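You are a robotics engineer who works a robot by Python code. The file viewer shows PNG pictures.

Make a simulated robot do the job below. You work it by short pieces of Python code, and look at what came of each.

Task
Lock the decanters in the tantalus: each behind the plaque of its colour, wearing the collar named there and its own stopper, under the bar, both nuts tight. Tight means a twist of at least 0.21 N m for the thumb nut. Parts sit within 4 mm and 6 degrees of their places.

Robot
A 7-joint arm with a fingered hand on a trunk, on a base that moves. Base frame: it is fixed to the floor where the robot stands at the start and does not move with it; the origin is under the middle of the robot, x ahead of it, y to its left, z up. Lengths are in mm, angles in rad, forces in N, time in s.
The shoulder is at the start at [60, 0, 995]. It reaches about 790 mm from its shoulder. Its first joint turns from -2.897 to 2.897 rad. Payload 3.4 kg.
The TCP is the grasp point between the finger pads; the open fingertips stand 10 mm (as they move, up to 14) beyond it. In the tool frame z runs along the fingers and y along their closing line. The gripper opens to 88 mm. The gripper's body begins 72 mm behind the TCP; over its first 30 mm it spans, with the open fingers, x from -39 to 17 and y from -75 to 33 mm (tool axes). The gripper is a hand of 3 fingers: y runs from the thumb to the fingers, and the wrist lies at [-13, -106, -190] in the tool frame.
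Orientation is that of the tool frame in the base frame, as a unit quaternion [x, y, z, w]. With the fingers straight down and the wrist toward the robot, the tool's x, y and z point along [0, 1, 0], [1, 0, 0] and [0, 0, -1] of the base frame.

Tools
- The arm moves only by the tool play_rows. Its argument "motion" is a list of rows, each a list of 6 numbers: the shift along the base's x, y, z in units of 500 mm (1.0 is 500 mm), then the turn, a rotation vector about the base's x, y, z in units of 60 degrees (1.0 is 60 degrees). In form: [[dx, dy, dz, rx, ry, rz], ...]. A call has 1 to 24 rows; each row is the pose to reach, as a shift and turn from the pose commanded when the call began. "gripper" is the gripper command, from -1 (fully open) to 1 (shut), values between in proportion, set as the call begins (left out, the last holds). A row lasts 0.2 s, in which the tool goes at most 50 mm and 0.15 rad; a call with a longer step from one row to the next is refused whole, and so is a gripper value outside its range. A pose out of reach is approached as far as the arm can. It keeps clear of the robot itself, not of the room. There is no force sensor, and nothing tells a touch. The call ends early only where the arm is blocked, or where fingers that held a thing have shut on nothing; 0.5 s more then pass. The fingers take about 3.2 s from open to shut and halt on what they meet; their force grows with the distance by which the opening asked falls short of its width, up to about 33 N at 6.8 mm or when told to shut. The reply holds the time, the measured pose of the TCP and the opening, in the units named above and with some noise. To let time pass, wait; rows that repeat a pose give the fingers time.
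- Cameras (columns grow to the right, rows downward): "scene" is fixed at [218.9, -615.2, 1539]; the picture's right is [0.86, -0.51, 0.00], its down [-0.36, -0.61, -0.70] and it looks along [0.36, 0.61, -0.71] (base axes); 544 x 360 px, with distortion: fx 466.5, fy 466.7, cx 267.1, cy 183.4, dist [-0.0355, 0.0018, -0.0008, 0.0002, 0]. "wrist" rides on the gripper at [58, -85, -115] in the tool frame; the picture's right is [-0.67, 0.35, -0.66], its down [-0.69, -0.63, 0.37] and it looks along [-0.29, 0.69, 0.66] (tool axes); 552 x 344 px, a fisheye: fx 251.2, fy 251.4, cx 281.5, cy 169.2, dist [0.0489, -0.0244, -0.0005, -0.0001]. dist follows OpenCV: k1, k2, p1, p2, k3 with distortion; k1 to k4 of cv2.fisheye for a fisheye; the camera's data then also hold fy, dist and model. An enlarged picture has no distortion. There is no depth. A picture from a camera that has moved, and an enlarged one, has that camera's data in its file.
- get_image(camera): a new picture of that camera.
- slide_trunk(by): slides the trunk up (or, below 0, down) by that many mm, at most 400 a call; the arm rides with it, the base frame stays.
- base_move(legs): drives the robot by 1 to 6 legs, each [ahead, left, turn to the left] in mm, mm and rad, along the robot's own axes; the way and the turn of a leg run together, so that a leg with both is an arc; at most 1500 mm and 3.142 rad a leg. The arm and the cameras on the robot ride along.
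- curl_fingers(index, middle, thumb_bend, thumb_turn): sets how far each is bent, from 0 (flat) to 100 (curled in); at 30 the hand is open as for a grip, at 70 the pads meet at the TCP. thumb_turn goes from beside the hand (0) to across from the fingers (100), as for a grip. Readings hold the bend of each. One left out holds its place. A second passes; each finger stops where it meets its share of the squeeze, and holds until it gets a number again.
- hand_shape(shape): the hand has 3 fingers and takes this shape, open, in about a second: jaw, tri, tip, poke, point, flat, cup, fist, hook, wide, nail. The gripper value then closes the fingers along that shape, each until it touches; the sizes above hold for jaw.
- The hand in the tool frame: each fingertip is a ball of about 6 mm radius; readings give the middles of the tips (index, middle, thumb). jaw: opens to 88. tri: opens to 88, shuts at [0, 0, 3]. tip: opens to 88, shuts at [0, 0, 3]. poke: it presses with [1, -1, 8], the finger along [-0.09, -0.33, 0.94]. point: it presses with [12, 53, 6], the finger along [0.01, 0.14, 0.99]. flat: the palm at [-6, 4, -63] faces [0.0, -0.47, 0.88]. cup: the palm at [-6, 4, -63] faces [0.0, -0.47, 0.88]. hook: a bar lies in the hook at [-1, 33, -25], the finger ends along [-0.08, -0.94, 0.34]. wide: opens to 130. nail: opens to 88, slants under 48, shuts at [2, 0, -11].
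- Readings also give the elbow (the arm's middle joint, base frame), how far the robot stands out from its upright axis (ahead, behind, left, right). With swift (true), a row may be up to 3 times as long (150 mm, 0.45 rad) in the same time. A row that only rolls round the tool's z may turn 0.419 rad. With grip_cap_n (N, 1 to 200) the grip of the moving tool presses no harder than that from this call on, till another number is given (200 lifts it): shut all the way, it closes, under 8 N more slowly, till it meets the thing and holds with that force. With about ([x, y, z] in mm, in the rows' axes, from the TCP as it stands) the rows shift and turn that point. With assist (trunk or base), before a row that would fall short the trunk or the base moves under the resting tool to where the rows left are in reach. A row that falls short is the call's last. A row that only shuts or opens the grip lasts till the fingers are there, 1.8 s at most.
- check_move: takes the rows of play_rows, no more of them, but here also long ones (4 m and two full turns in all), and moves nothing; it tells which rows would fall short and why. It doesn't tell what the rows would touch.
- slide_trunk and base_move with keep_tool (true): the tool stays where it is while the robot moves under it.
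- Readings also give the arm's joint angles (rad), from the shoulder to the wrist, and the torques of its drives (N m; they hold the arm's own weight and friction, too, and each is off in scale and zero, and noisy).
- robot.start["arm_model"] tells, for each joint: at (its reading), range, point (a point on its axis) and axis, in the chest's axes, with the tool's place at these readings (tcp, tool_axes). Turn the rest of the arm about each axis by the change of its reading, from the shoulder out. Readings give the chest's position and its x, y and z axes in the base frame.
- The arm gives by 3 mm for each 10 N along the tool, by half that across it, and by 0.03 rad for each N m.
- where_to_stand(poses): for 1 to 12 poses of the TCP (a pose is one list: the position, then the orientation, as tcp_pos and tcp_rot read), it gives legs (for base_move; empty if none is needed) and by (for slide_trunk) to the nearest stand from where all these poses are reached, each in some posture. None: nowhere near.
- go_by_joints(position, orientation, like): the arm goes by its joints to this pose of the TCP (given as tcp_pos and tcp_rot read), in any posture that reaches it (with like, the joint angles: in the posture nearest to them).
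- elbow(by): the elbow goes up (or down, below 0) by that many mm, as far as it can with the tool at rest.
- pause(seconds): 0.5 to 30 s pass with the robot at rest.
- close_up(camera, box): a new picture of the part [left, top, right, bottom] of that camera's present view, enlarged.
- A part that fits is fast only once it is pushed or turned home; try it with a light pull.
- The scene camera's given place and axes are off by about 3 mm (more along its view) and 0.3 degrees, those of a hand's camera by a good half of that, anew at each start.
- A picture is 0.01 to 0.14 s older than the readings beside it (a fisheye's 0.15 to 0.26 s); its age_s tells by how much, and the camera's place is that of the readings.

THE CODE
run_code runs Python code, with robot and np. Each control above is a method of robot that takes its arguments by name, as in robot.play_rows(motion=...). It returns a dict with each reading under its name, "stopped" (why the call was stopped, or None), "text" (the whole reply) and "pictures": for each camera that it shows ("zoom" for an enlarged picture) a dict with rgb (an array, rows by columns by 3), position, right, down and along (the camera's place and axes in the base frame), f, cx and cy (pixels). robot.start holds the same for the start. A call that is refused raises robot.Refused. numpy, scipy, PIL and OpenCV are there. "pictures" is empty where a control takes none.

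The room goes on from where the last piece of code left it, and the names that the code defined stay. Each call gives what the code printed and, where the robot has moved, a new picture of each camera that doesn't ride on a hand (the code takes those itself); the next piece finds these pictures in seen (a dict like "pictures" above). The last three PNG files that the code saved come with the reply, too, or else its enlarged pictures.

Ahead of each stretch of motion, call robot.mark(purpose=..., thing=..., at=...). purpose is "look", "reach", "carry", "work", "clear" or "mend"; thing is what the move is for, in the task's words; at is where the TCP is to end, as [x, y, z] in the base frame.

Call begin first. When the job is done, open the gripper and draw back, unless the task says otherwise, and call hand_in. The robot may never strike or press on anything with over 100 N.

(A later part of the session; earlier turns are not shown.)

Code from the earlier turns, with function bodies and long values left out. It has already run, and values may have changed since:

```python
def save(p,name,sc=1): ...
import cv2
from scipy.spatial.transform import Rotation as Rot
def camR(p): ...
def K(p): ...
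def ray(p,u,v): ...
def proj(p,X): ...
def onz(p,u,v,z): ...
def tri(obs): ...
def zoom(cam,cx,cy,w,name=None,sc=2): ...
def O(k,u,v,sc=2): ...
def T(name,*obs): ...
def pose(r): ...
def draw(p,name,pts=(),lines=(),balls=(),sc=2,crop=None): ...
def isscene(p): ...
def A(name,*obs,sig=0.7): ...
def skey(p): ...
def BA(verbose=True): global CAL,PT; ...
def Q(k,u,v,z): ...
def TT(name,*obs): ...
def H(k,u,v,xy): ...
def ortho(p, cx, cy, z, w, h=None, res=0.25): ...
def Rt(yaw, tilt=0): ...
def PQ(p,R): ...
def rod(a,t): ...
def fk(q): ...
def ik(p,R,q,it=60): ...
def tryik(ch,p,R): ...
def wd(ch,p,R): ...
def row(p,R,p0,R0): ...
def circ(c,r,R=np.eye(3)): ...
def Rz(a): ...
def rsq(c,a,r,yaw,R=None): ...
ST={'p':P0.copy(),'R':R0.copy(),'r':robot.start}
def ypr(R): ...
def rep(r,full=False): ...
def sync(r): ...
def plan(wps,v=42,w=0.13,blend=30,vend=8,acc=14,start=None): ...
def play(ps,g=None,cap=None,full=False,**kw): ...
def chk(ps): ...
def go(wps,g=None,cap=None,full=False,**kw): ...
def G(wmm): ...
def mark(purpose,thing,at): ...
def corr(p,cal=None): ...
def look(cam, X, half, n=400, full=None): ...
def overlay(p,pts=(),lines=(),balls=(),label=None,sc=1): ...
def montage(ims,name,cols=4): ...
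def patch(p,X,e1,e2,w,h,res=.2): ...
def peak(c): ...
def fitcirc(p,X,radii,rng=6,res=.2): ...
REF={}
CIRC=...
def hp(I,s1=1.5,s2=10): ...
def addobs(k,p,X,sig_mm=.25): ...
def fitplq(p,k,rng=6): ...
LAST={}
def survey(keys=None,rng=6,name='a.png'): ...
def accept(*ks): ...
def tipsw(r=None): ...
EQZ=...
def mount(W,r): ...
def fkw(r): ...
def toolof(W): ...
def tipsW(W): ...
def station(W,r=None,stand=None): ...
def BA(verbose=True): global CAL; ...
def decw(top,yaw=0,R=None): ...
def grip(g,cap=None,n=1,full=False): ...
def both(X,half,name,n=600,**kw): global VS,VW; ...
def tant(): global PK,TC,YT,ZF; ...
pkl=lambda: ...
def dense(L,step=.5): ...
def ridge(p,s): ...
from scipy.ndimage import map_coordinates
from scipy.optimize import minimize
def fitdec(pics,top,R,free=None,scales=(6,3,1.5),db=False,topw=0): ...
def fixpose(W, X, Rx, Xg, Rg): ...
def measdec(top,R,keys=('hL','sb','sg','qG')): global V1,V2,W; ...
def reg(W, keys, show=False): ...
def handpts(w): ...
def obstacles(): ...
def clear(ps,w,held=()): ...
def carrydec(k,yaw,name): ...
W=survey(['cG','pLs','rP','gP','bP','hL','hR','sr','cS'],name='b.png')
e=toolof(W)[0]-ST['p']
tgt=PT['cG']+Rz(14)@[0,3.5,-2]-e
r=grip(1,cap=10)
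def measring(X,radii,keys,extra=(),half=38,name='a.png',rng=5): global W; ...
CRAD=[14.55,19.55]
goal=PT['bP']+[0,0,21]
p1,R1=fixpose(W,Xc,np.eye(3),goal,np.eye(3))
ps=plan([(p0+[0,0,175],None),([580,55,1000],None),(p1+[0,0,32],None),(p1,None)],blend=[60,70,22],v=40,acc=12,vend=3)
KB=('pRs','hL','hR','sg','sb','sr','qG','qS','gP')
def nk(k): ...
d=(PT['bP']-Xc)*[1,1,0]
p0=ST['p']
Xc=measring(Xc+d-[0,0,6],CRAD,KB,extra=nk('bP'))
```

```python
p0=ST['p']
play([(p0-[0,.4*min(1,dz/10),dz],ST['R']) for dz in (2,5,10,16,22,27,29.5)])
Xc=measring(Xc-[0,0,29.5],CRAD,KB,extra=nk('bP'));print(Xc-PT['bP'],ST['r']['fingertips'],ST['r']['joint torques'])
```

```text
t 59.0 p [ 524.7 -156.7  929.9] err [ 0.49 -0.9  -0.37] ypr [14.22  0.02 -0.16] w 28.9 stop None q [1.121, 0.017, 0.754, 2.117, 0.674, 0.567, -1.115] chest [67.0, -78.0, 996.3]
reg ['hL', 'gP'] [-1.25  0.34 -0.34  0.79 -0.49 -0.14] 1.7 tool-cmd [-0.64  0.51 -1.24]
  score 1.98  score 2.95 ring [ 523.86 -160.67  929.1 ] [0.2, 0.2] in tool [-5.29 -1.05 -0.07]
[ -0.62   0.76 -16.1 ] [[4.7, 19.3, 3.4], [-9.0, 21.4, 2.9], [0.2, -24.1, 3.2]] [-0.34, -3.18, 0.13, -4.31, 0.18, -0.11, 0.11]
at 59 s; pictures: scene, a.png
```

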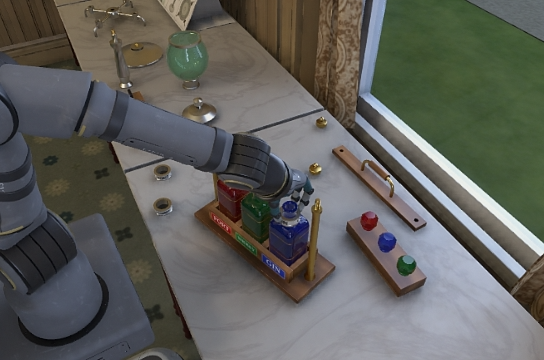

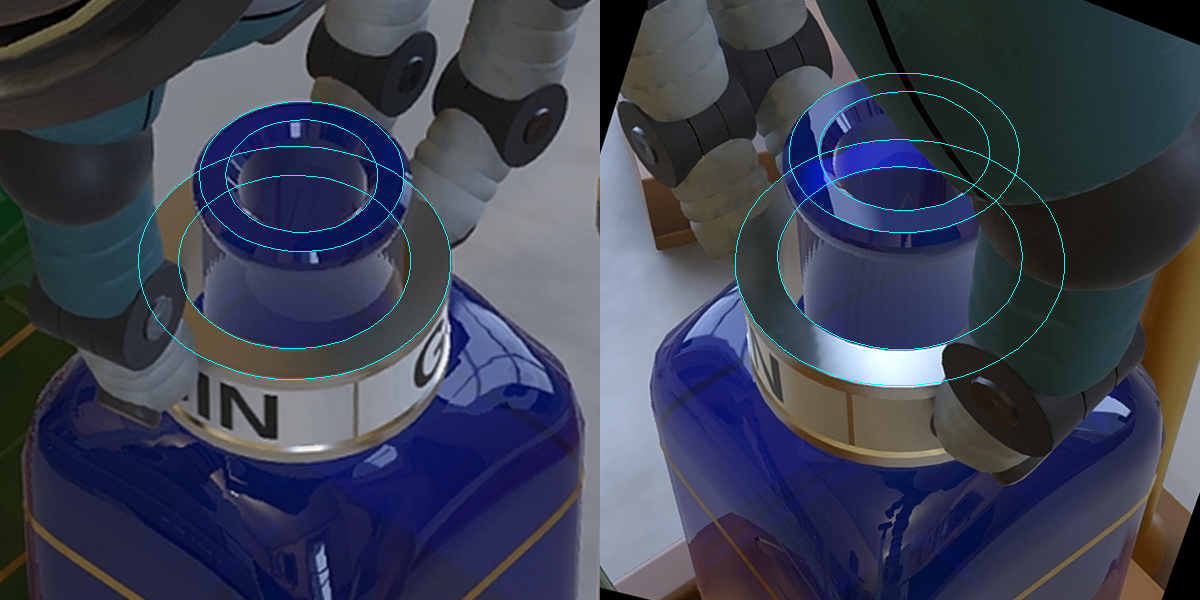

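```python
mark('clear','GIN collar',ST['p']+[0,0,50])
grip(G(58))
def sim(ps,q=None,ch=None):
    q=np.array(ST['r']['joint angles'] if q is None else q); ch=np.array(ST['r']['chest position'] if ch is None else ch); out=[]
    for p,R in ps:
        q,e,P=ik(p-ch,R,q,it=16); out.append(np.r_[q,e,P[3]+ch])
    return np.array(out)
for yw in (-20,-35,-50):
    tgt=PT['cS']+Rz(yw)@[0,4,30]
    ps=plan([(ST['p']+[0,0,75],Rt(14)),([490,-20,1040],Rt(5)),([420,80,1045],Rt(yw*.6)),(np.r_[tgt[:2],960],Rt(yw)),(tgt,None),(tgt-[0,0,32],None)],blend=[25,70,50,50,1],v=40,acc=12,vend=5);print(yw,len(ps),chk(ps),clear(ps,58)); print(sim(ps)[::3])
```

```text
t 60.3 p [ 524.6 -156.5  930. ] err [ 0.39 -0.7  -0.27] ypr [14.22  0.02 -0.16] w 59.6 stop None q [1.121, 0.017, 0.754, 2.119, 0.674, 0.567, -1.115] chest [66.9, -78.0, 996.3]
-20 18 every row is in reach {'postL': (23, 9), 'postR': (23, 0), 'bP': (12, 0), 'bPbody': (14, 0), 'table': 2}
[[   1.12   -0.01    0.75    2.1     0.67    0.61   -1.09    0.    158.41  -88.06 1257.21]
 [   1.11   -0.26    0.75    2.04    0.69    0.82   -0.88    0.    129.48  -28.83 1254.54]
 [   1.01   -0.68    0.84    2.12    0.75    0.92   -0.46    0.     71.93   58.39 1213.9 ]
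 [   0.83   -1.07    0.92    2.18    0.7     1.09    0.13    0.      1.32  101.37 1140.74]
 [   0.59   -1.1     1.18    2.42    0.65    0.88    0.56    0.    -42.96   73.23 1126.72]
 [   0.71   -0.96    1.61    2.52    0.74    0.5     0.72    0.    -12.3    87.79 1144.36]]
-35 18 every row is in reach {'postL': (23, 9), 'postR': (23, 0), 'bP': (12, 0), 'bPbody': (14, 0), 'table': 2}
[[   1.12   -0.01    0.75    2.1     0.67    0.61   -1.09    0.    158.36  -87.95 1257.22]
 [   1.11   -0.27    0.75    2.04    0.69    0.82   -0.88    0.    128.61  -27.15 1254.21]
 [   1.02   -0.71    0.85    2.12    0.75    0.93   -0.4     0.     69.39   65.4  1208.66]
 [   0.89   -1.09    0.95    2.12    0.64    1.15    0.31    0.     10.1   112.22 1134.1 ]
 [   0.67   -1.11    1.24    2.31    0.54    1.02    0.87    0.    -30.79   89.62 1121.92]
 [   0.78   -1.01    1.66    2.41    0.59    0.68    1.08    0.     -5.76  102.63 1132.54]]
-50 20 every row is in reach {'postL': (24, 10), 'postR': (23, 0), 'bP': (12, 0), 'bPbody': (14, 0), 'table': 2}
[[   1.12   -0.01    0.75    2.1     0.67    0.6    -1.09    0.    158.49  -88.21 1257.2 ]
 [   1.11   -0.25    0.75    2.03    0.68    0.82   -0.89    0.    130.74  -31.28 1254.98]
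 [   1.03   -0.68    0.85    2.12    0.74    0.92   -0.42    0.     74.94   60.71 1213.18]
 [   0.99   -1.02    0.94    2.08    0.65    1.13    0.21    0.     33.67  113.59 1149.48]
 [   0.84   -1.13    1.11    2.11    0.48    1.24    0.84    0.     -2.31  112.21 1122.45]
 [   0.78   -1.04    1.46    2.26    0.46    1.03    1.25    0.     -6.15  103.56 1130.92]
 [   0.92   -1.01    1.78    2.3     0.5     0.8     1.41    0.     18.75  120.56 1129.35]]
at 60 s; pictures: scene
```

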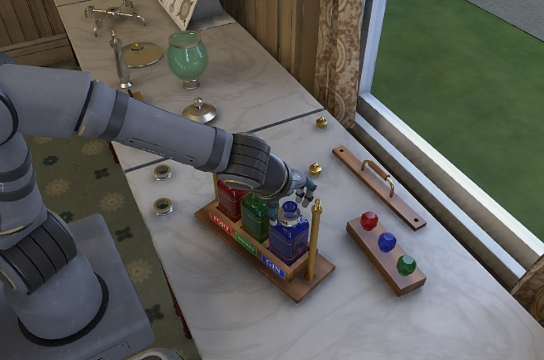

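```python
yw=-35; tgt=PT['cS']+Rz(yw)@[0,3.5,30]
ps=plan([(ST['p']+[0,0,75],Rt(14)),([490,-20,1042],Rt(5)),([420,80,1048],Rt(yw*.6)),(np.r_[tgt[:2],960],Rt(yw)),(tgt,None)],blend=[25,70,50,50],v=38,acc=12,vend=5);print(len(ps),chk(ps),clear(ps,58))
mark('reach','SHERRY collar',tgt-[0,0,32]); play(ps); print(ST['r']['elbow'])
Xc=measring(PT['cS']+[0,0,.8],CRAD,());print(Xc-PT['cS'],toolof(W)[0]-ST['p'])
montage([overlay(look('scene',PT['gP']-[0,0,30],100,600),sc=1.5)],'b.png')
```

```text
18 every row is in reach {'postL': (26, 9), 'postR': (23, 0), 'bP': (12, 0), 'bPbody': (14, 0), 'table': 34}
t 65.6 p [368.8 100.5 824.5] err [-0.28  0.5  -0.45] ypr [-34.72   0.11  -0.2 ] w 60.1 stop None q [0.888, -0.419, 1.831, 2.41, -0.398, 0.658, 1.892] chest [66.1, -78.0, 995.2]
[81.4, 32.9, 1230.0]
  score 3.59  score 3.68 ring [367.24  96.31 795.77] [0.4, 0.4] in tool [-3.86  0.85 28.72]
[ 0.17 -0.82  0.82] [-0.31  0.02 -0.48]
at 66 s; pictures: scene, a.png, b.png
```

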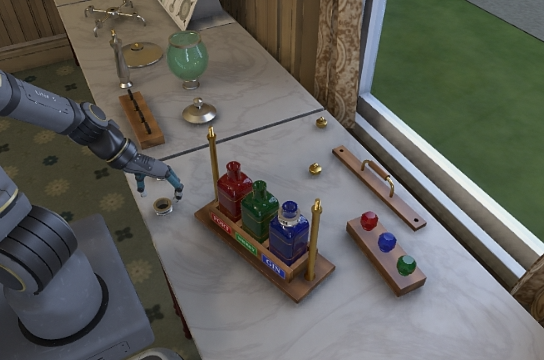

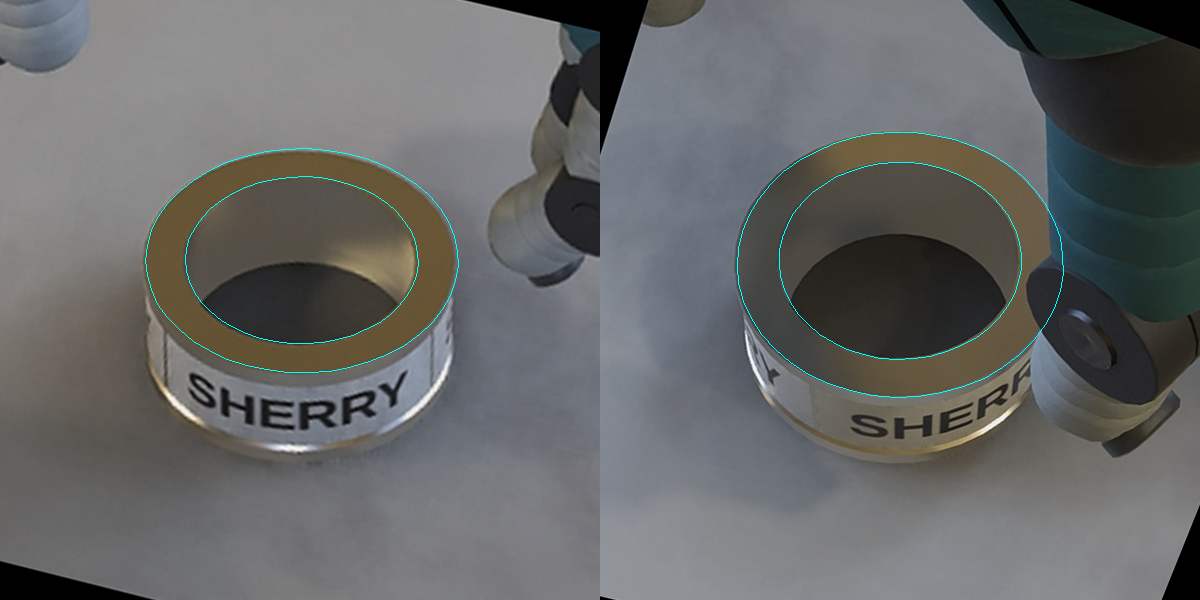

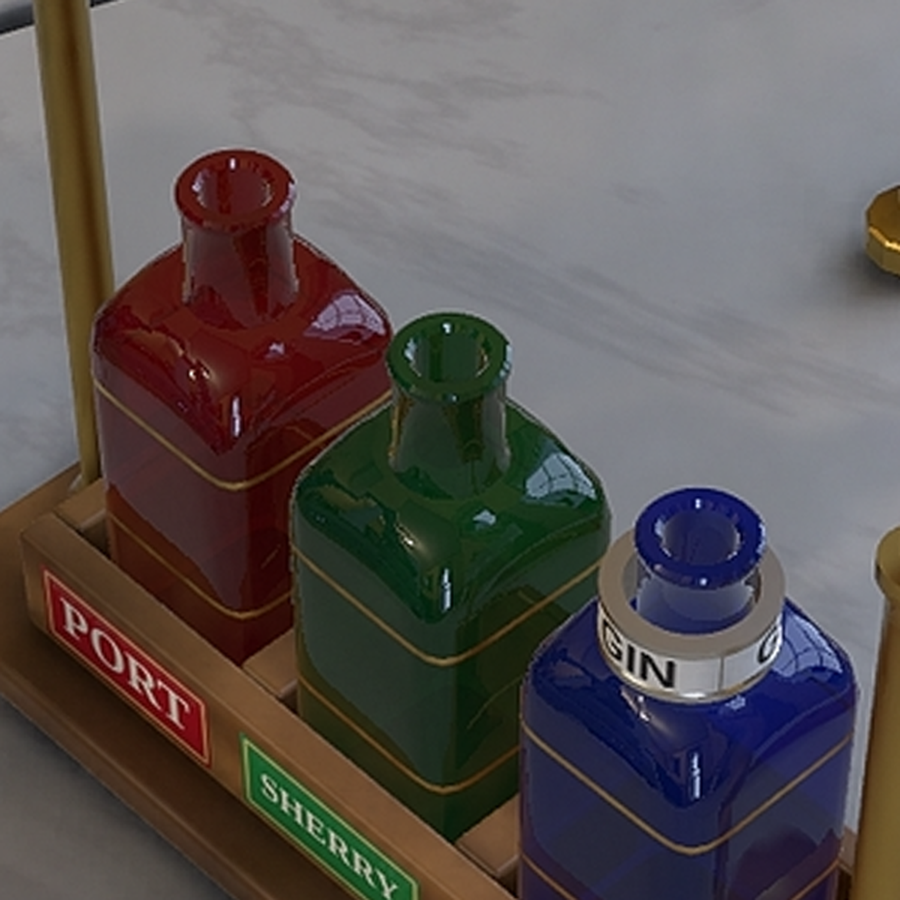

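```python
def intool(X): p,R=toolof(W); return R.T@(X-p)
def pickcollar(Xc):
    tgt=ST['p']+ST['R']@(intool(Xc)-[-4,-1,-2.3])
    play(plan([(tgt,None)],v=15,acc=8,vend=3))
    r=grip(1,cap=10);print(r['fingertips']); assert 25<r['width']<40
    return measring(Xc,CRAD,(),name='b.png')
Xc=pickcollar(Xc); CIRC.pop('cS')
goal=PT['gP']+[0,0,21]
p1,R1=fixpose(W,Xc,Rz(yw),goal,Rz(8)); p0=ST['p']
ps=plan([(p0+[0,0,170],None),([420,80,1052],Rt(yw*.6)),(p1+[-12,45,75],Rt(2)),(p1+[0,0,32],R1),(p1,None)],blend=[50,50,40,22],v=38,acc=12,vend=3);print(len(ps),chk(ps),clear(ps,32,[[-4,0,6,21]]))
assert 'every' in chk(ps) and clear(ps,32,[[-4,0,6,21]]).get('postL',(99,))[0]>12
mark('carry','SHERRY collar',p1-[0,0,37]); play(ps)
KG=('pLs','pRs','hL','hR','sg','sb','sr','qG','qS','qP','rP')
Xc=measring(goal,CRAD,KG,extra=nk('gP'));print(Xc-PT['gP'],ST['r']['fingertips'])
```

```text
t 66.9 p [372.6  99.3 792.5] err [ 1.92  0.24 -1.44] ypr [-34.72   0.11  -0.2 ] w 60.1 stop None q [1.114, -0.48, 2.068, 2.409, -0.436, 0.56, 1.984] chest [66.1, -77.9, 995.6]
t 69.1 p [372.7  99.3 792.8] err [ 2.02  0.24 -1.14] ypr [-34.72   0.11  -0.2 ] w 27.4 stop None q [1.114, -0.48, 2.068, 2.409, -0.436, 0.56, 1.983] chest [66.1, -77.9, 995.6]
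[[4.8, 13.6, 4.1], [-8.7, 17.9, 3.4], [0.3, -25.2, 2.8]]
  score 3.27  score 1.58 ring [362.86  94.61 796.04] [0.4, 0.4] in tool [-9.37 -4.8  -3.28]
16 every row is in reach {'postL': (16, 9), 'gP': (-8, 15), 'gPbody': (28, 15), 'table': -11}
t 72.8 p [508.8 -81.  964.2] err [2.26 0.1  0.1 ] ypr [ 8.11  0.17 -0.15] w 25.3 stop None q [-0.183, -0.197, -0.267, 2.208, 0.187, 0.503, -0.372] chest [68.4, -78.1, 995.8]
reg ['pLs', 'pRs', 'hL', 'sg', 'qG', 'rP'] [-0.34 -0.5  -1.7   0.62  0.33 -1.11] 5.7 tool-cmd [1.4  1.03 1.  ]
  score 2.91  score 2.77 ring [504.24 -91.13 967.25] [0.6, 0.6] in tool [-10.43  -5.23  -2.15]
[-0.37 -0.6  22.05] [[5.1, 11.8, 2.6], [-9.8, 17.7, 3.6], [0.1, -25.6, 2.9]]
at 73 s; pictures: scene, b.png, a.png
```

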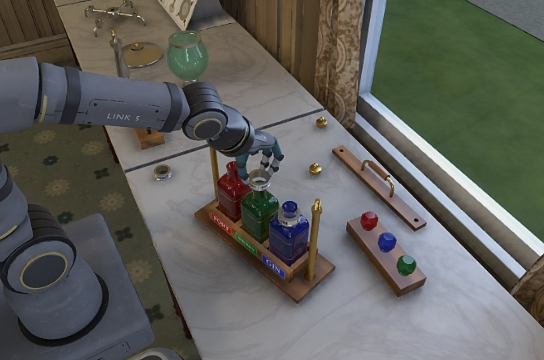

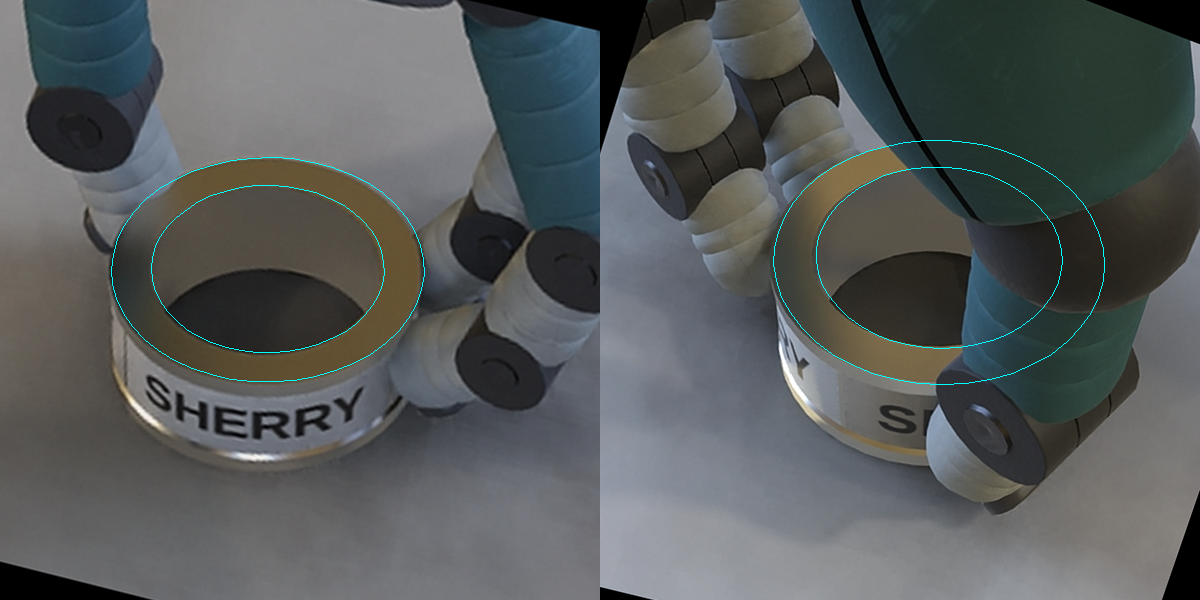

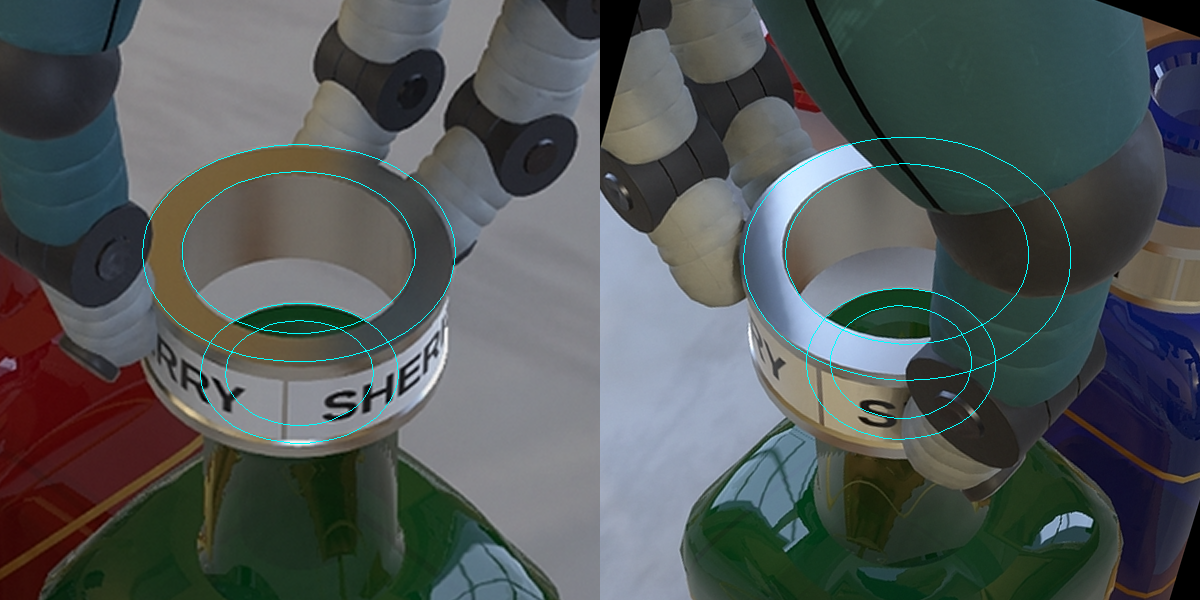

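```python
def tens(p,s):
    I=cv2.GaussianBlur(np.asarray(p['rgb']).astype(np.float32),(0,0),1.0); gx=cv2.Sobel(I,-1,1,0);gy=cv2.Sobel(I,-1,0,1)
    a=(gx*gx).sum(2);b=(gy*gy).sum(2);c=(gx*gy).sum(2);n=a+b+1e-6;k=np.minimum(np.sqrt(n),70)/n
    return [cv2.GaussianBlur(x*k,(0,0),s) for x in (a-b,2*c)]
def fitrev(pics,X,circles,R=np.eye(3),scales=(3,1.2),free=(0,1,2,3,4)):
    # circles: (dz, radius, part) part: 'all' or (centre deg from the camera side, half width deg)
    pics=[corr(p) for p in pics]; x=np.zeros(5);X=np.array(X,float);free=list(free); M=[]
    for p in pics:
        v=R.T@(p['position']-X);a0=np.arctan2(v[1],v[0]);P=[];Tn=[]
        for dz,r,part in circles:
            t=np.radians(np.arange(0,360,2.)) if part=='all' else a0+np.radians(np.arange(part[0]-part[1],part[0]+part[1],2.))
            P.append(np.c_[r*np.cos(t),r*np.sin(t),dz+0*t]);Tn.append(np.c_[-np.sin(t),np.cos(t),0*t])
        M.append((np.vstack(P),np.vstack(Tn)))
    model=lambda x:(X+x[:3],Rot.from_rotvec([x[3]/15,x[4]/15,0]).as_matrix()@R)
    for s in scales:
        maps=[tens(p,s) for p in pics]
        def f(y):
            xx=x.copy();xx[free]=y;c,Rr=model(xx);tot=0
            for p,m,(P,Tn) in zip(pics,maps,M):
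                uv=proj(p,c+P@Rr.T);d=proj(p,c+(P+.1*Tn)@Rr.T)-uv;th=np.arctan2(d[:,1],d[:,0])+np.pi/2
                tot+=(map_coordinates(m[0],uv.T[::-1],order=1)*np.cos(2*th)+map_coordinates(m[1],uv.T[::-1],order=1)*np.sin(2*th)).clip(0).mean()
            return -tot
        o=minimize(f,x[free],method='BFGS',options=dict(eps=.02));x[free]=o.x
    c,Rr=model(x);print(' fit',c,'axis',Rr[:,2].round(3).tolist(),'tilt',np.degrees(np.arccos(Rr[2,2])).round(1),'score',round(-o.fun,1));return c,Rr
COL=[(0,14.55,'all'),(0,19.55,'all'),(-16,14.55,(180,50)),(-16,19.7,(0,45))]
def revl(c,Rr,circles): return [circ(c+dz*Rr[:,2],r,Rr) for dz,r,_ in circles]
Xc,Rc=fitrev([VS,VW],Xc,COL)
montage([overlay(p,lines=revl(Xc,Rc,COL)) for p in (VS,VW)],'a.png');print(Xc-16*Rc[:,2]-PT['gP'])
```

```text
fit [504.27 -91.21 967.17] axis [-0.031, -0.03, 0.999] tilt 2.5 score 54.4
[ 0.16 -0.2   5.99]
at 73 s; pictures: a.png
```

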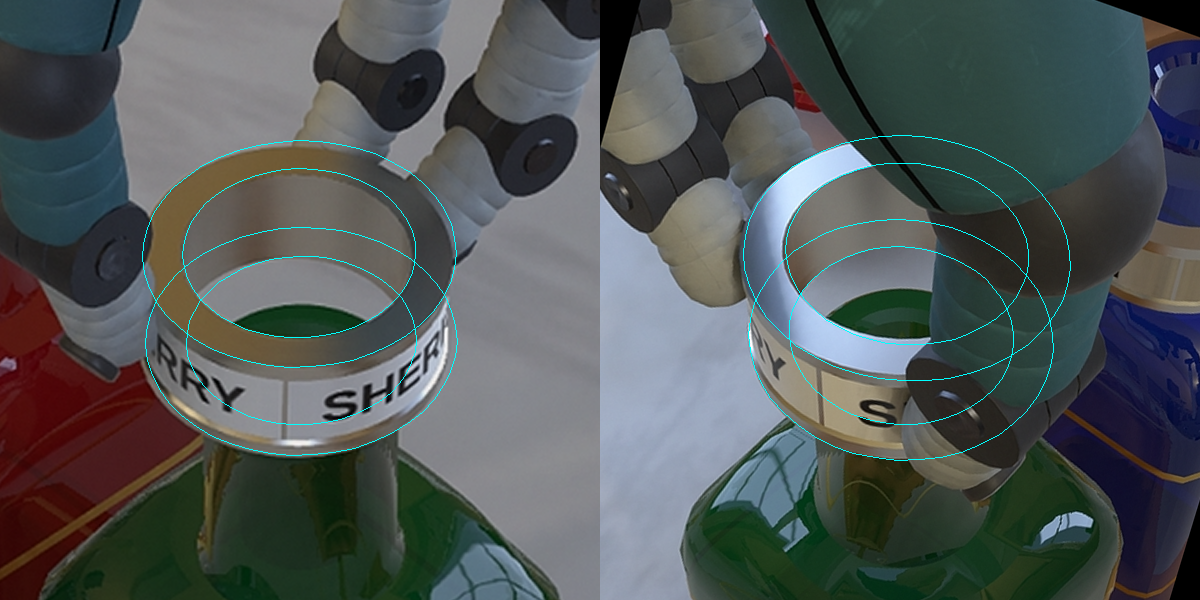

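```python
X0=np.array([504.24,-91.13,967.25])
COL=[(0,14.55,'all'),(0,19.55,'all'),(-16,14.55,(180,50)),(-16,14.55,(180,50))]
res=[]
for rv in ([0,0,0],[.06,0,0],[-.06,0,0],[0,.06,0],[0,-.06,0]):
    res.append(fitrev([VS,VW],X0,COL,Rot.from_rotvec(rv).as_matrix(),scales=(1.5,.7)))
for p in (VS,VW): fitrev([p],X0,COL,scales=(2,.7),free=(0,1,3,4))
a=look('scene',X0-[0,0,6],26,700);b=look('wrist',X0-[0,0,6],26,700,W)
montage([overlay(a),overlay(b)],'b.png')
montage([overlay(p,lines=revl(*res[0],COL)) for p in (a,b)],'a.png')
```

```text
fit [504.37 -91.07 967.12] axis [-0.034, -0.031, 0.999] tilt 2.6 score 54.9
 fit [503.87 -91.09 967.02] axis [0.008, -0.043, 0.999] tilt 2.5 score 58.8
 fit [504.51 -90.6  966.48] axis [-0.045, -0.022, 0.999] tilt 2.8 score 55.3
 fit [503.89 -91.09 967.02] axis [0.008, -0.042, 0.999] tilt 2.4 score 58.7
 fit [503.85 -91.12 967.03] axis [0.01, -0.042, 0.999] tilt 2.5 score 58.7
 fit [503.71 -91.31 967.25] axis [0.007, -0.041, 0.999] tilt 2.4 score 49.1
 fit [505.01 -91.08 967.25] axis [0.0, -0.01, 1.0] tilt 0.6 score 30.2
at 73 s; pictures: b.png, a.png
```

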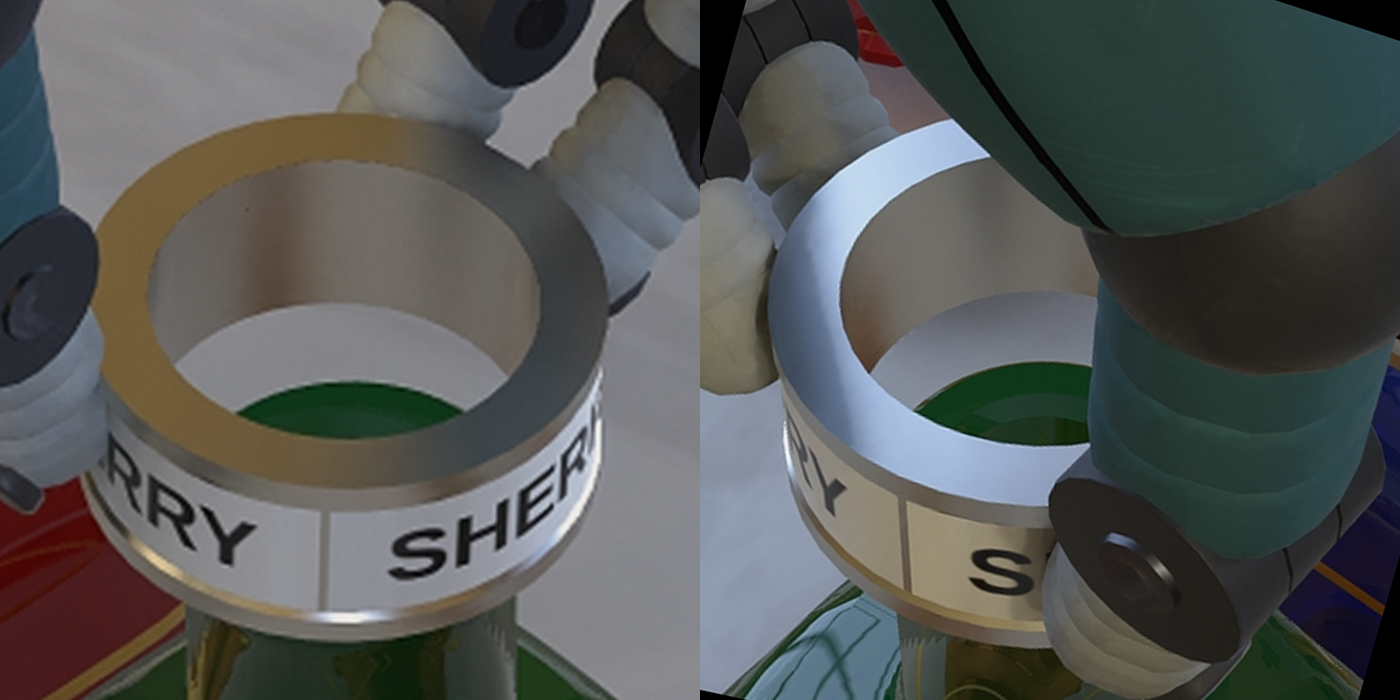

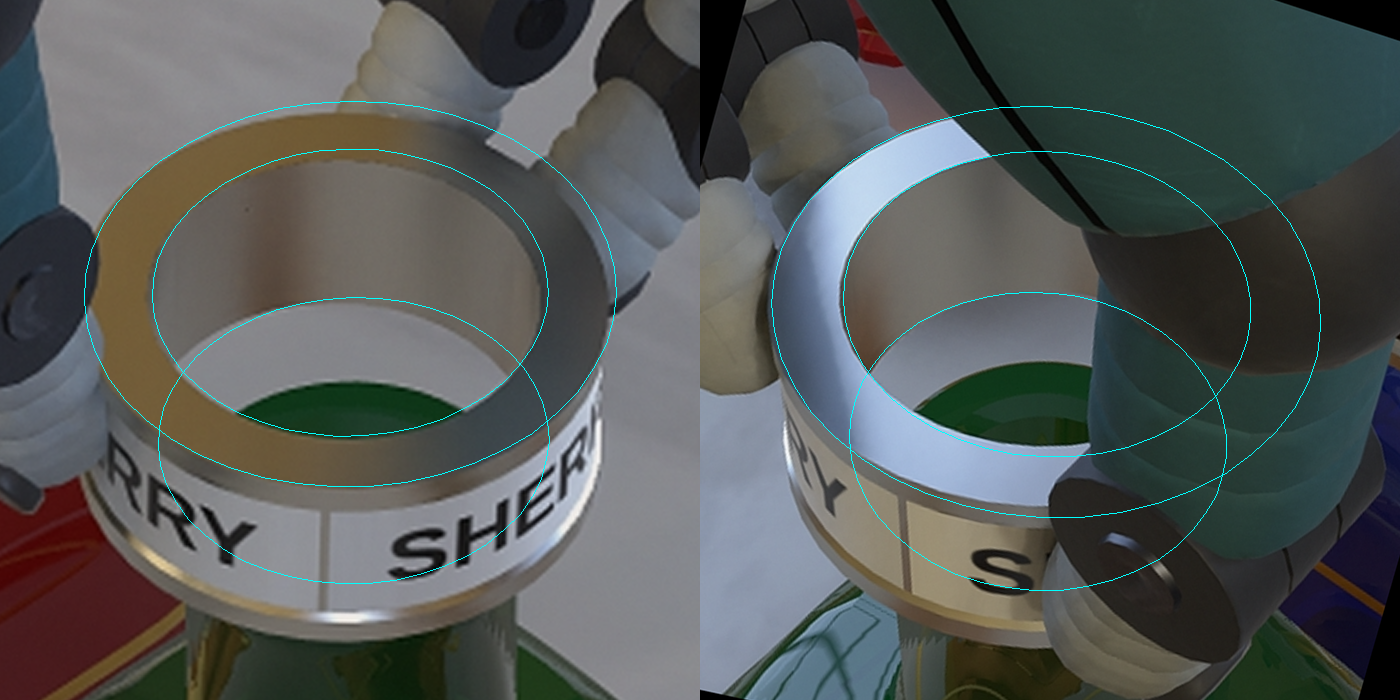

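```python
import io,contextlib
def bestrev(pics,X,circles,R=np.eye(3),d=.06):
    out=[]
    for rv in ([0,0,0],[d,0,0],[-d,0,0],[0,d,0],[0,-d,0]):
        with contextlib.redirect_stdout(io.StringIO()) as s: c=fitrev(pics,X,circles,Rot.from_rotvec(rv).as_matrix()@R,scales=(2,.8))
        out.append((float(s.getvalue().split()[-1]),c,s.getvalue()))
    b=max(out,key=lambda o:o[0]);print(b[2],end='');return b[1]
def meascol(X,k,keys):
    X=measring(X,CRAD,keys); X,R=bestrev([VS,VW],X,COL)
    montage([overlay(p,lines=revl(X,R,COL[:2])+nk(k)[:1]) for p in (VS,VW)],'a.png');print('bottom-neck',X-16*R[:,2]-PT[k],ST['r']['fingertips']);return X,R
Xc,Rc=res[1]
p1,R1=fixpose(W,Xc,Rc,PT['gP']+[0,0,17],np.eye(3))
play(plan([(p1,R1)],v=10,w=.03,acc=10,vend=10))
Xc,Rc=meascol(PT['gP']+[0,0,17],'gP',KG)
```

```text
t 73.5 p [508.8 -79.6 956.6] err [ 1.51  1.03 -2.24] ypr [ 8.28 -0.16 -2.29] w 25.3 stop None q [-0.169, -0.195, -0.232, 2.231, 0.124, 0.463, -0.325] chest [68.5, -78.0, 995.8]
reg ['pLs', 'pRs', 'hL', 'sg', 'rP'] [ 0.22  0.28 -0.87  0.61 -2.71  2.72] 7.5 tool-cmd [ 0.79  1.1  -1.38]
  score 3.05  score 3.48 ring [504.49 -90.3  960.18] [0.2, 0.2] in tool [-10.25  -5.06  -2.37]
 fit [504.43 -90.21 959.94] axis [0.028, -0.002, 1.0] tilt 1.6 score 77.3
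bottom-neck [-0.63  0.37 -1.25] [[5.1, 11.8, 2.6], [-9.8, 17.7, 3.6], [0.1, -25.6, 2.9]]
at 74 s; pictures: scene, a.png
```

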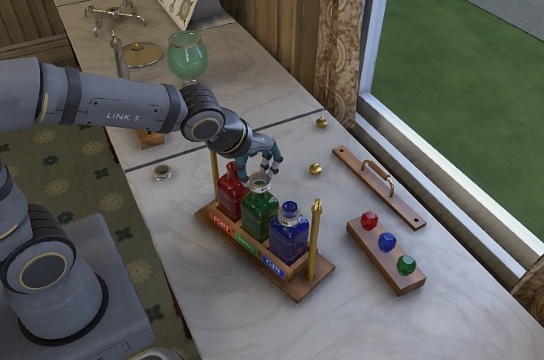

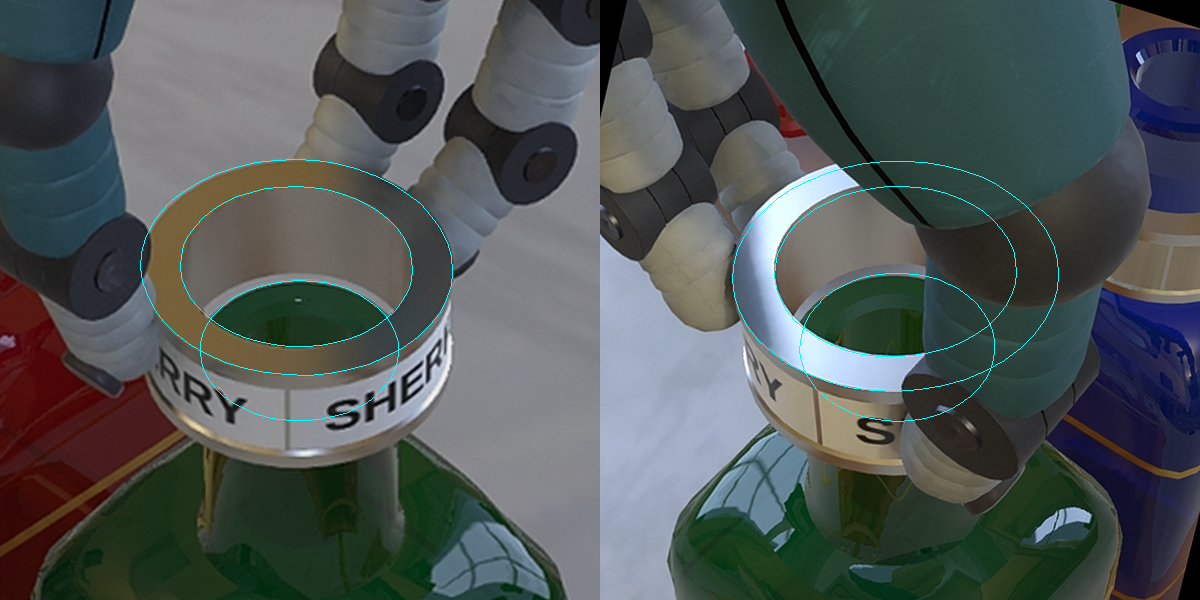

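```python
p0=ST['p']
play([(p0+[.5,-.3,-dz],ST['R']) for dz in (1,3,6,11,17,23,28,30.6)])
Xc,Rc=meascol(PT['gP']-[0,0,16],'gP',KG);print(ST['r']['joint torques'])
```

```text
t 75.5 p [508.2 -81.  928.6] err [ 0.41 -0.07  0.36] ypr [ 8.19 -0.09 -2.2 ] w 25.3 stop None q [-0.192, -0.145, -0.26, 2.286, 0.187, 0.36, -0.387] chest [68.5, -78.0, 995.8]
reg ['pLs', 'hL', 'sg', 'qG', 'qS', 'qP', 'rP'] [ 0.58  0.63 -0.57  0.7   0.65 -0.16] 1.9 tool-cmd [-0.01 -0.22  0.17]
  score 2.08  score 2.28 ring [503.82 -91.01 931.71] [0.2, 0.2] in tool [-9.31 -5.31 -2.96]
 fit [503.74 -90.96 931.74] axis [-0.006, -0.015, 1.0] tilt 0.9 score 49.5
bottom-neck [ -0.78  -0.19 -29.45] [[4.4, 13.4, 2.8], [-9.8, 17.7, 3.6], [0.1, -25.6, 2.9]]
[-0.06, -3.53, 0.33, -4.01, 0.05, -0.31, 0.11]
at 76 s; pictures: scene, a.png
```

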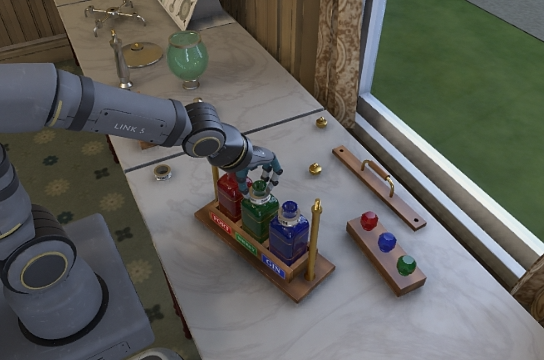

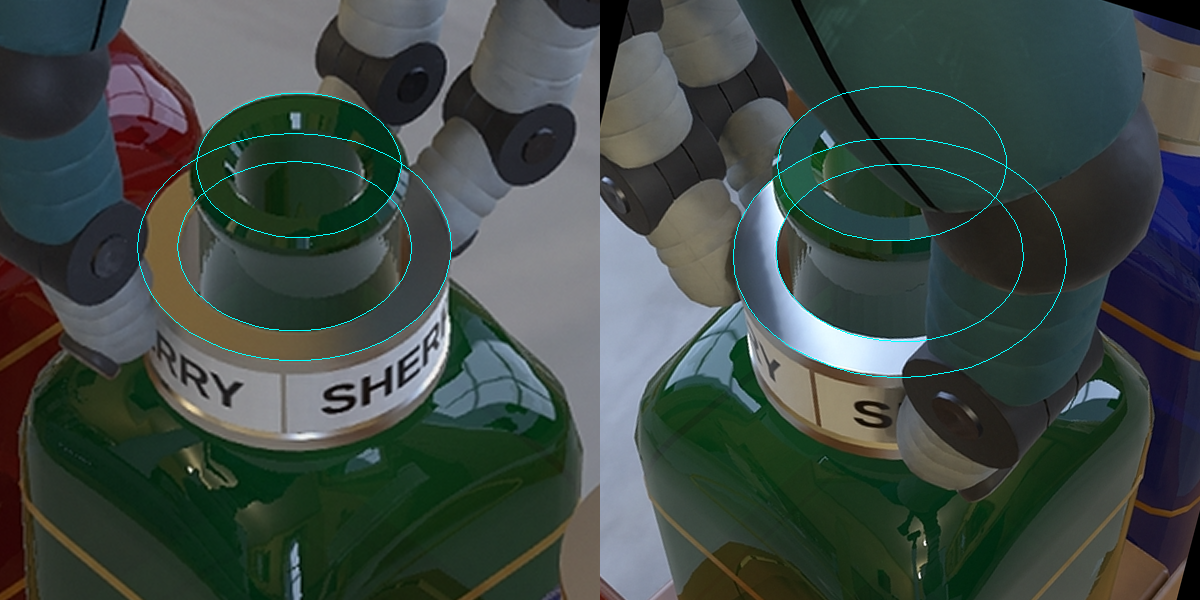

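```python
play([(ST['p']+[.4,0,-2],ST['R'])])
mark('clear','SHERRY collar',ST['p']+[0,0,50])
grip(G(58))
yw=8; tgt=PT['cP']+Rz(yw)@[0,1.5,30]
ps=plan([(ST['p']+[0,0,85],Rt(yw)),([475,15,1048],Rt(yw)),([440,115,1040],Rt(yw)),(np.r_[tgt[:2],950],Rt(yw)),(tgt,None)],blend=[40,50,50,50],v=38,acc=12,vend=5);c=clear(ps,58);print(len(ps),chk(ps),c)
assert 'every' in chk(ps) and c.get('postL',(99,))[0]>15
mark('reach','PORT collar',tgt-[0,0,32]); play(ps); print(ST['r']['elbow'])
Xc=measring(PT['cP']+[0,0,.8],CRAD,());print(Xc-PT['cP'],toolof(W)[0]-ST['p'])
v=look('scene',PT['gP']-[0,0,30],100,600);montage([overlay(v,sc=1.5)],'b.png')
for k in ('gP','bP'):
    v=look('scene',PT[k]-[0,0,15],38,600); print(k,fitcirc(v,PT[k],CIRC[k],3)[0]-PT[k],fitcirc(v,PT[k]-[0,0,16],CRAD,4)[0]-PT[k])
```

```text
t 76.3 p [507.8 -80.8 925.7] err [-0.39  0.13 -0.54] ypr [ 8.12 -0.25 -2.21] w 26.1 stop None q [-0.194, -0.14, -0.264, 2.286, 0.194, 0.354, -0.394] chest [68.3, -78.0, 995.8]
t 77.7 p [508.2 -80.9 925.5] err [ 0.01  0.03 -0.74] ypr [ 8.19 -0.09 -2.2 ] w 56.5 stop None q [-0.194, -0.138, -0.264, 2.286, 0.194, 0.354, -0.394] chest [68.4, -78.0, 995.8]
17 every row is in reach {'rPbody': (27, 0), 'gP': (9, 0), 'gPbody': (10, 0), 'table': 34}
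t 81.6 p [407.  199.5 822.3] err [ 1.02 -1.31 -2.65] ypr [ 8.19  0.02 -0.32] w 56.3 stop None q [-0.183, 0.319, 0.813, 2.272, -1.435, 0.67, 1.981] chest [68.5, -77.6, 995.8]
[225.8, -35.2, 1235.4]
  score 3.7  score 6.71 ring [406.79 199.59 795.25] [0.7, 0.7] in tool [ 0.65 -0.93 28.21]
[0.61 0.26 0.3 ] [ 1.76 -1.66 -1.49]
gP [ 0.07 -0.05  0.  ] [  0.25  -0.37 -16.  ]
bP [-0.02  0.01  0.  ] [ -0.71   0.85 -16.  ]
at 82 s; pictures: scene, a.png, b.png
```

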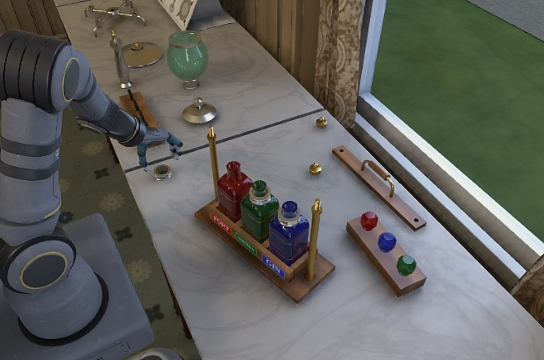

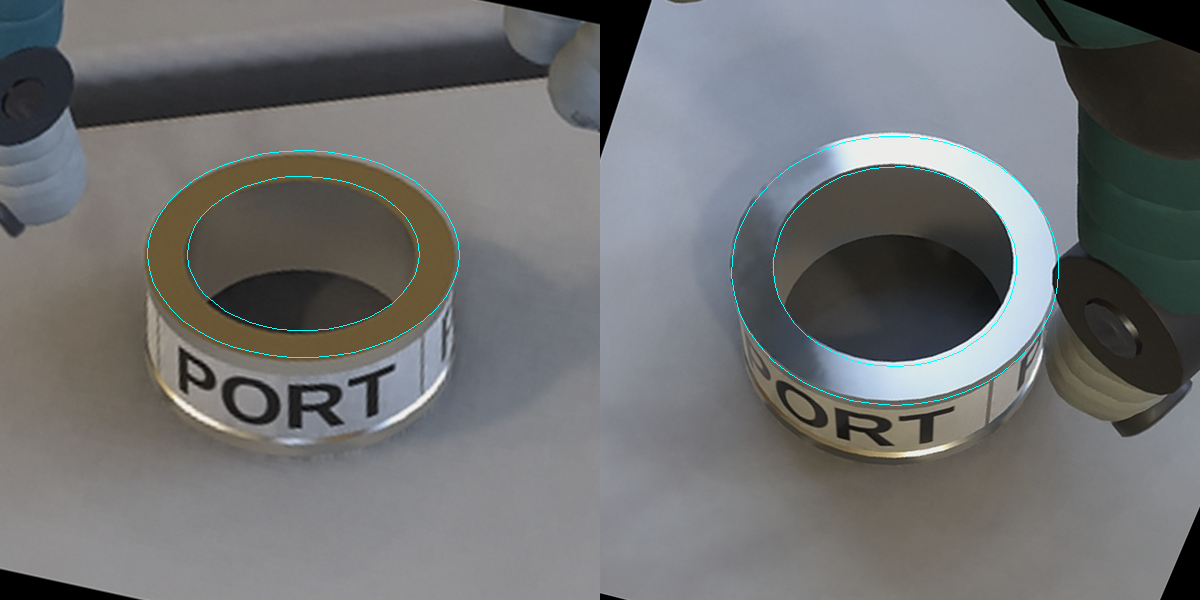

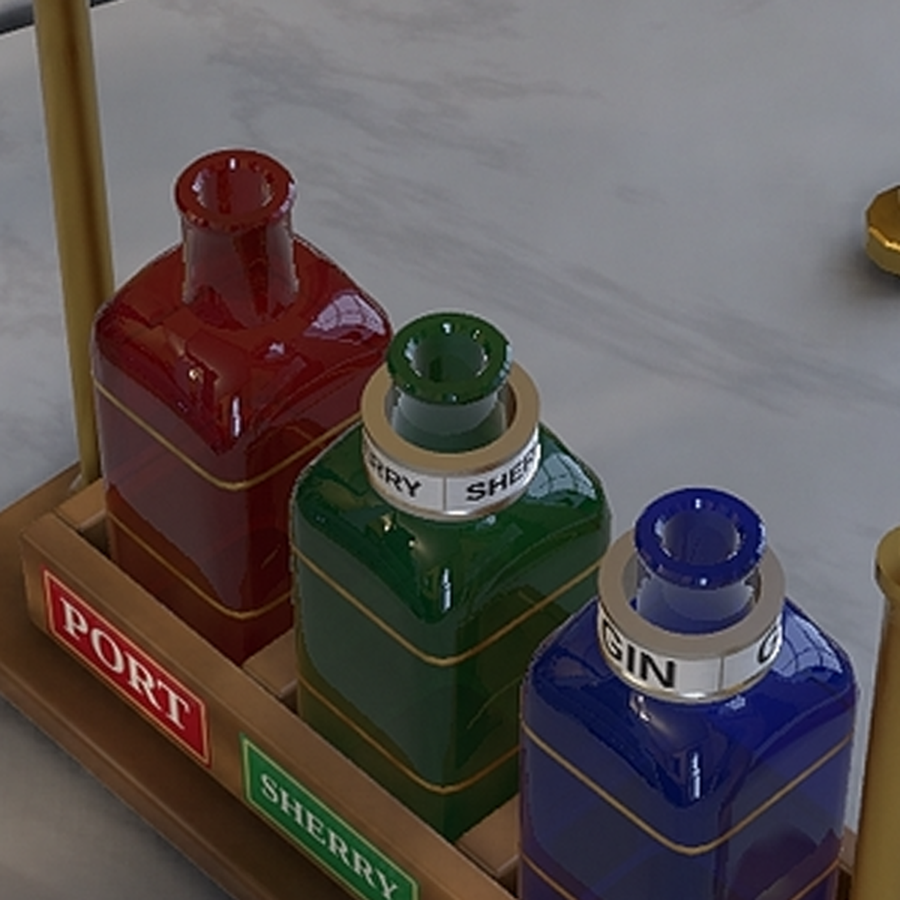

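```python
tgt=ST['p']+ST['R']@(intool(Xc)-[-1.3,-1,-1.8])
play(plan([(tgt,None)],v=15,acc=8,vend=3))
Xc=measring(Xc,CRAD,(),name='b.png')
d=intool(Xc); assert -4.5<d[0]<0 and abs(d[1]+1)<2.5
r=grip(1,cap=10);print(r['fingertips'])
Xc=measring(Xc,CRAD,())
```

```text
t 82.7 p [406.2 201.3 792.4] err [ 0.42 -1.45 -2.54] ypr [ 8.19  0.02 -0.32] w 56.3 stop None q [-0.251, 0.443, 0.75, 2.262, -1.607, 0.71, 2.136] chest [68.5, -77.6, 995.8]
  score 3.59  score 4.96 ring [406.06 198.6  795.69] [0.0, 0.0] in tool [-3.04 -0.9  -3.19]
t 84.7 p [406.6 201.4 792.9] err [ 0.82 -1.35 -2.04] ypr [ 8.19  0.02 -0.32] w 32.0 stop None q [-0.251, 0.442, 0.75, 2.262, -1.606, 0.71, 2.133] chest [68.5, -77.6, 995.8]
[[4.9, 20.7, 2.7], [-10.2, 21.8, 3.0], [-0.5, -22.9, 2.1]]
  score 3.2  score 3.87 ring [407.02 198.22 795.9 ] [0.2, 0.2] in tool [-3.64 -0.39 -2.92]
at 85 s; pictures: scene, b.png, a.png
```

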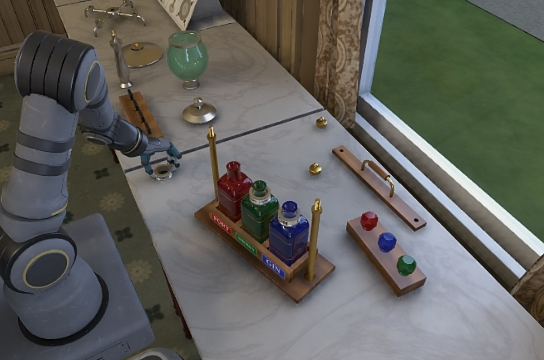

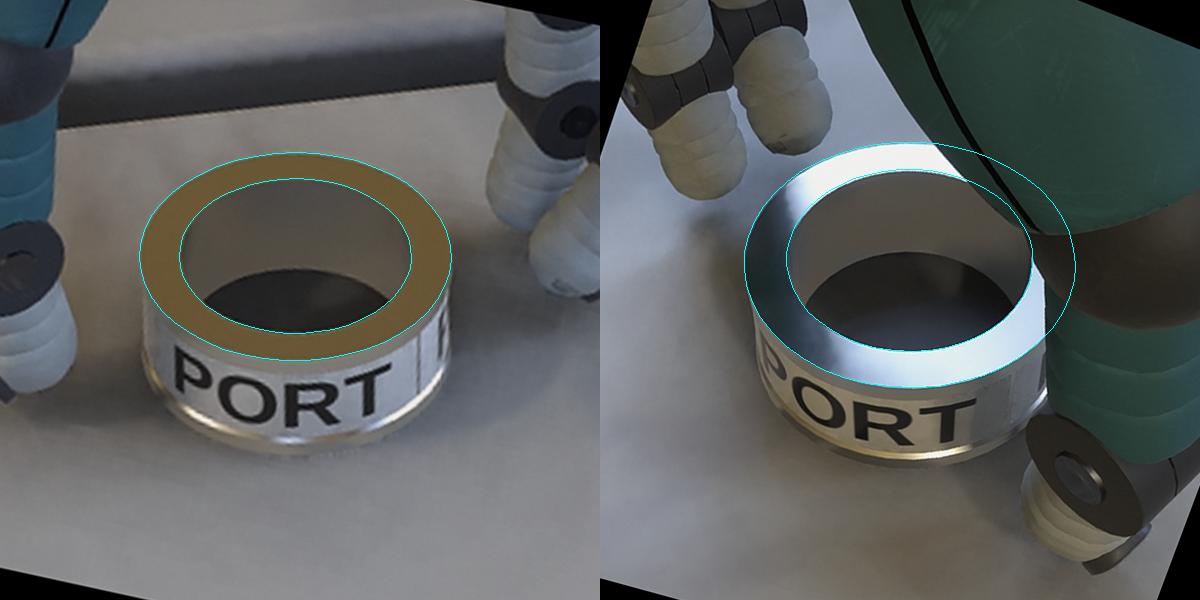

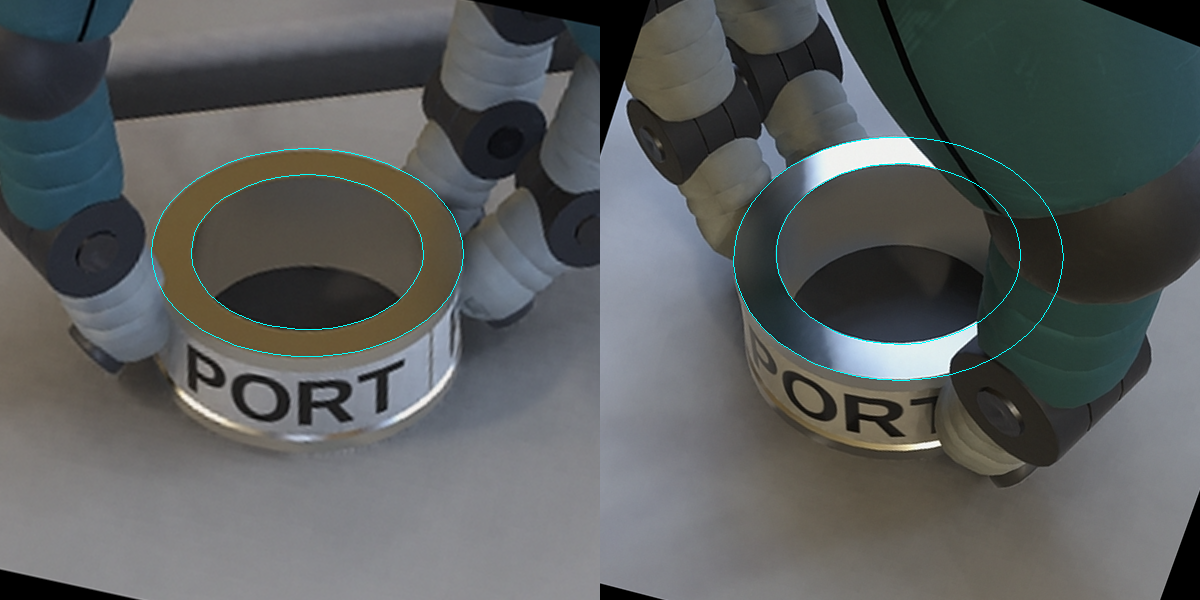

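```python
CIRC.pop('cP')
goal=PT['rP']+[0,0,21]
R1=Rt(14); p1=goal-R1@intool(Xc)+[0,0,1]; p0=ST['p']
ps=plan([(p0+[0,0,160],None),([445,110,1050],Rt(11)),(p1+[0,0,92],R1),(p1,None)],blend=[50,45,35],v=38,acc=12,vend=3);c=clear(ps,32,[[-4,0,6,21]]);print(len(ps),chk(ps),c)
assert 'every' in chk(ps) and c.get('postL',(99,))[0]>12
mark('carry','PORT collar',p1-[0,0,37]); play(ps)
KR=('pLs','pRs','hL','hR','sb','sg','sr','qG','qP','qS','bP')
Xc,Rc=meascol(goal,'rP',KR)
```

```text
17 every row is in reach {'postL': (21, 10), 'rP': (-8, 16), 'rPbody': (28, 16), 'table': -10}
t 88.5 p [488.7 -18.1 963.4] err [ 1.08 -0.95 -0.88] ypr [14.13  0.25 -0.05] w 31.2 stop None q [-0.197, -0.257, -0.099, 2.271, 0.143, 0.494, -0.26] chest [68.4, -78.0, 995.8]
reg ['pLs', 'hL', 'sb', 'sg', 'qG', 'qP', 'qS', 'bP'] [ 0.26 -0.22 -0.84 -0.73  1.97 -1.01] 4.0 tool-cmd [ 0.61 -0.12 -0.03]
  score 3.22  score 3.9 ring [488.84 -21.32 966.41] [0.3, 0.3] in tool [-4.08 -0.4  -2.16]
 fit [489.05 -21.41 966.45] axis [-0.015, -0.015, 1.0] tilt 1.2 score 75.1
bottom-neck [ 1.17 -0.39  5.25] [[5.4, 19.5, 3.3], [-9.5, 21.5, 2.4], [-0.5, -22.9, 2.1]]
at 89 s; pictures: scene, a.png
```

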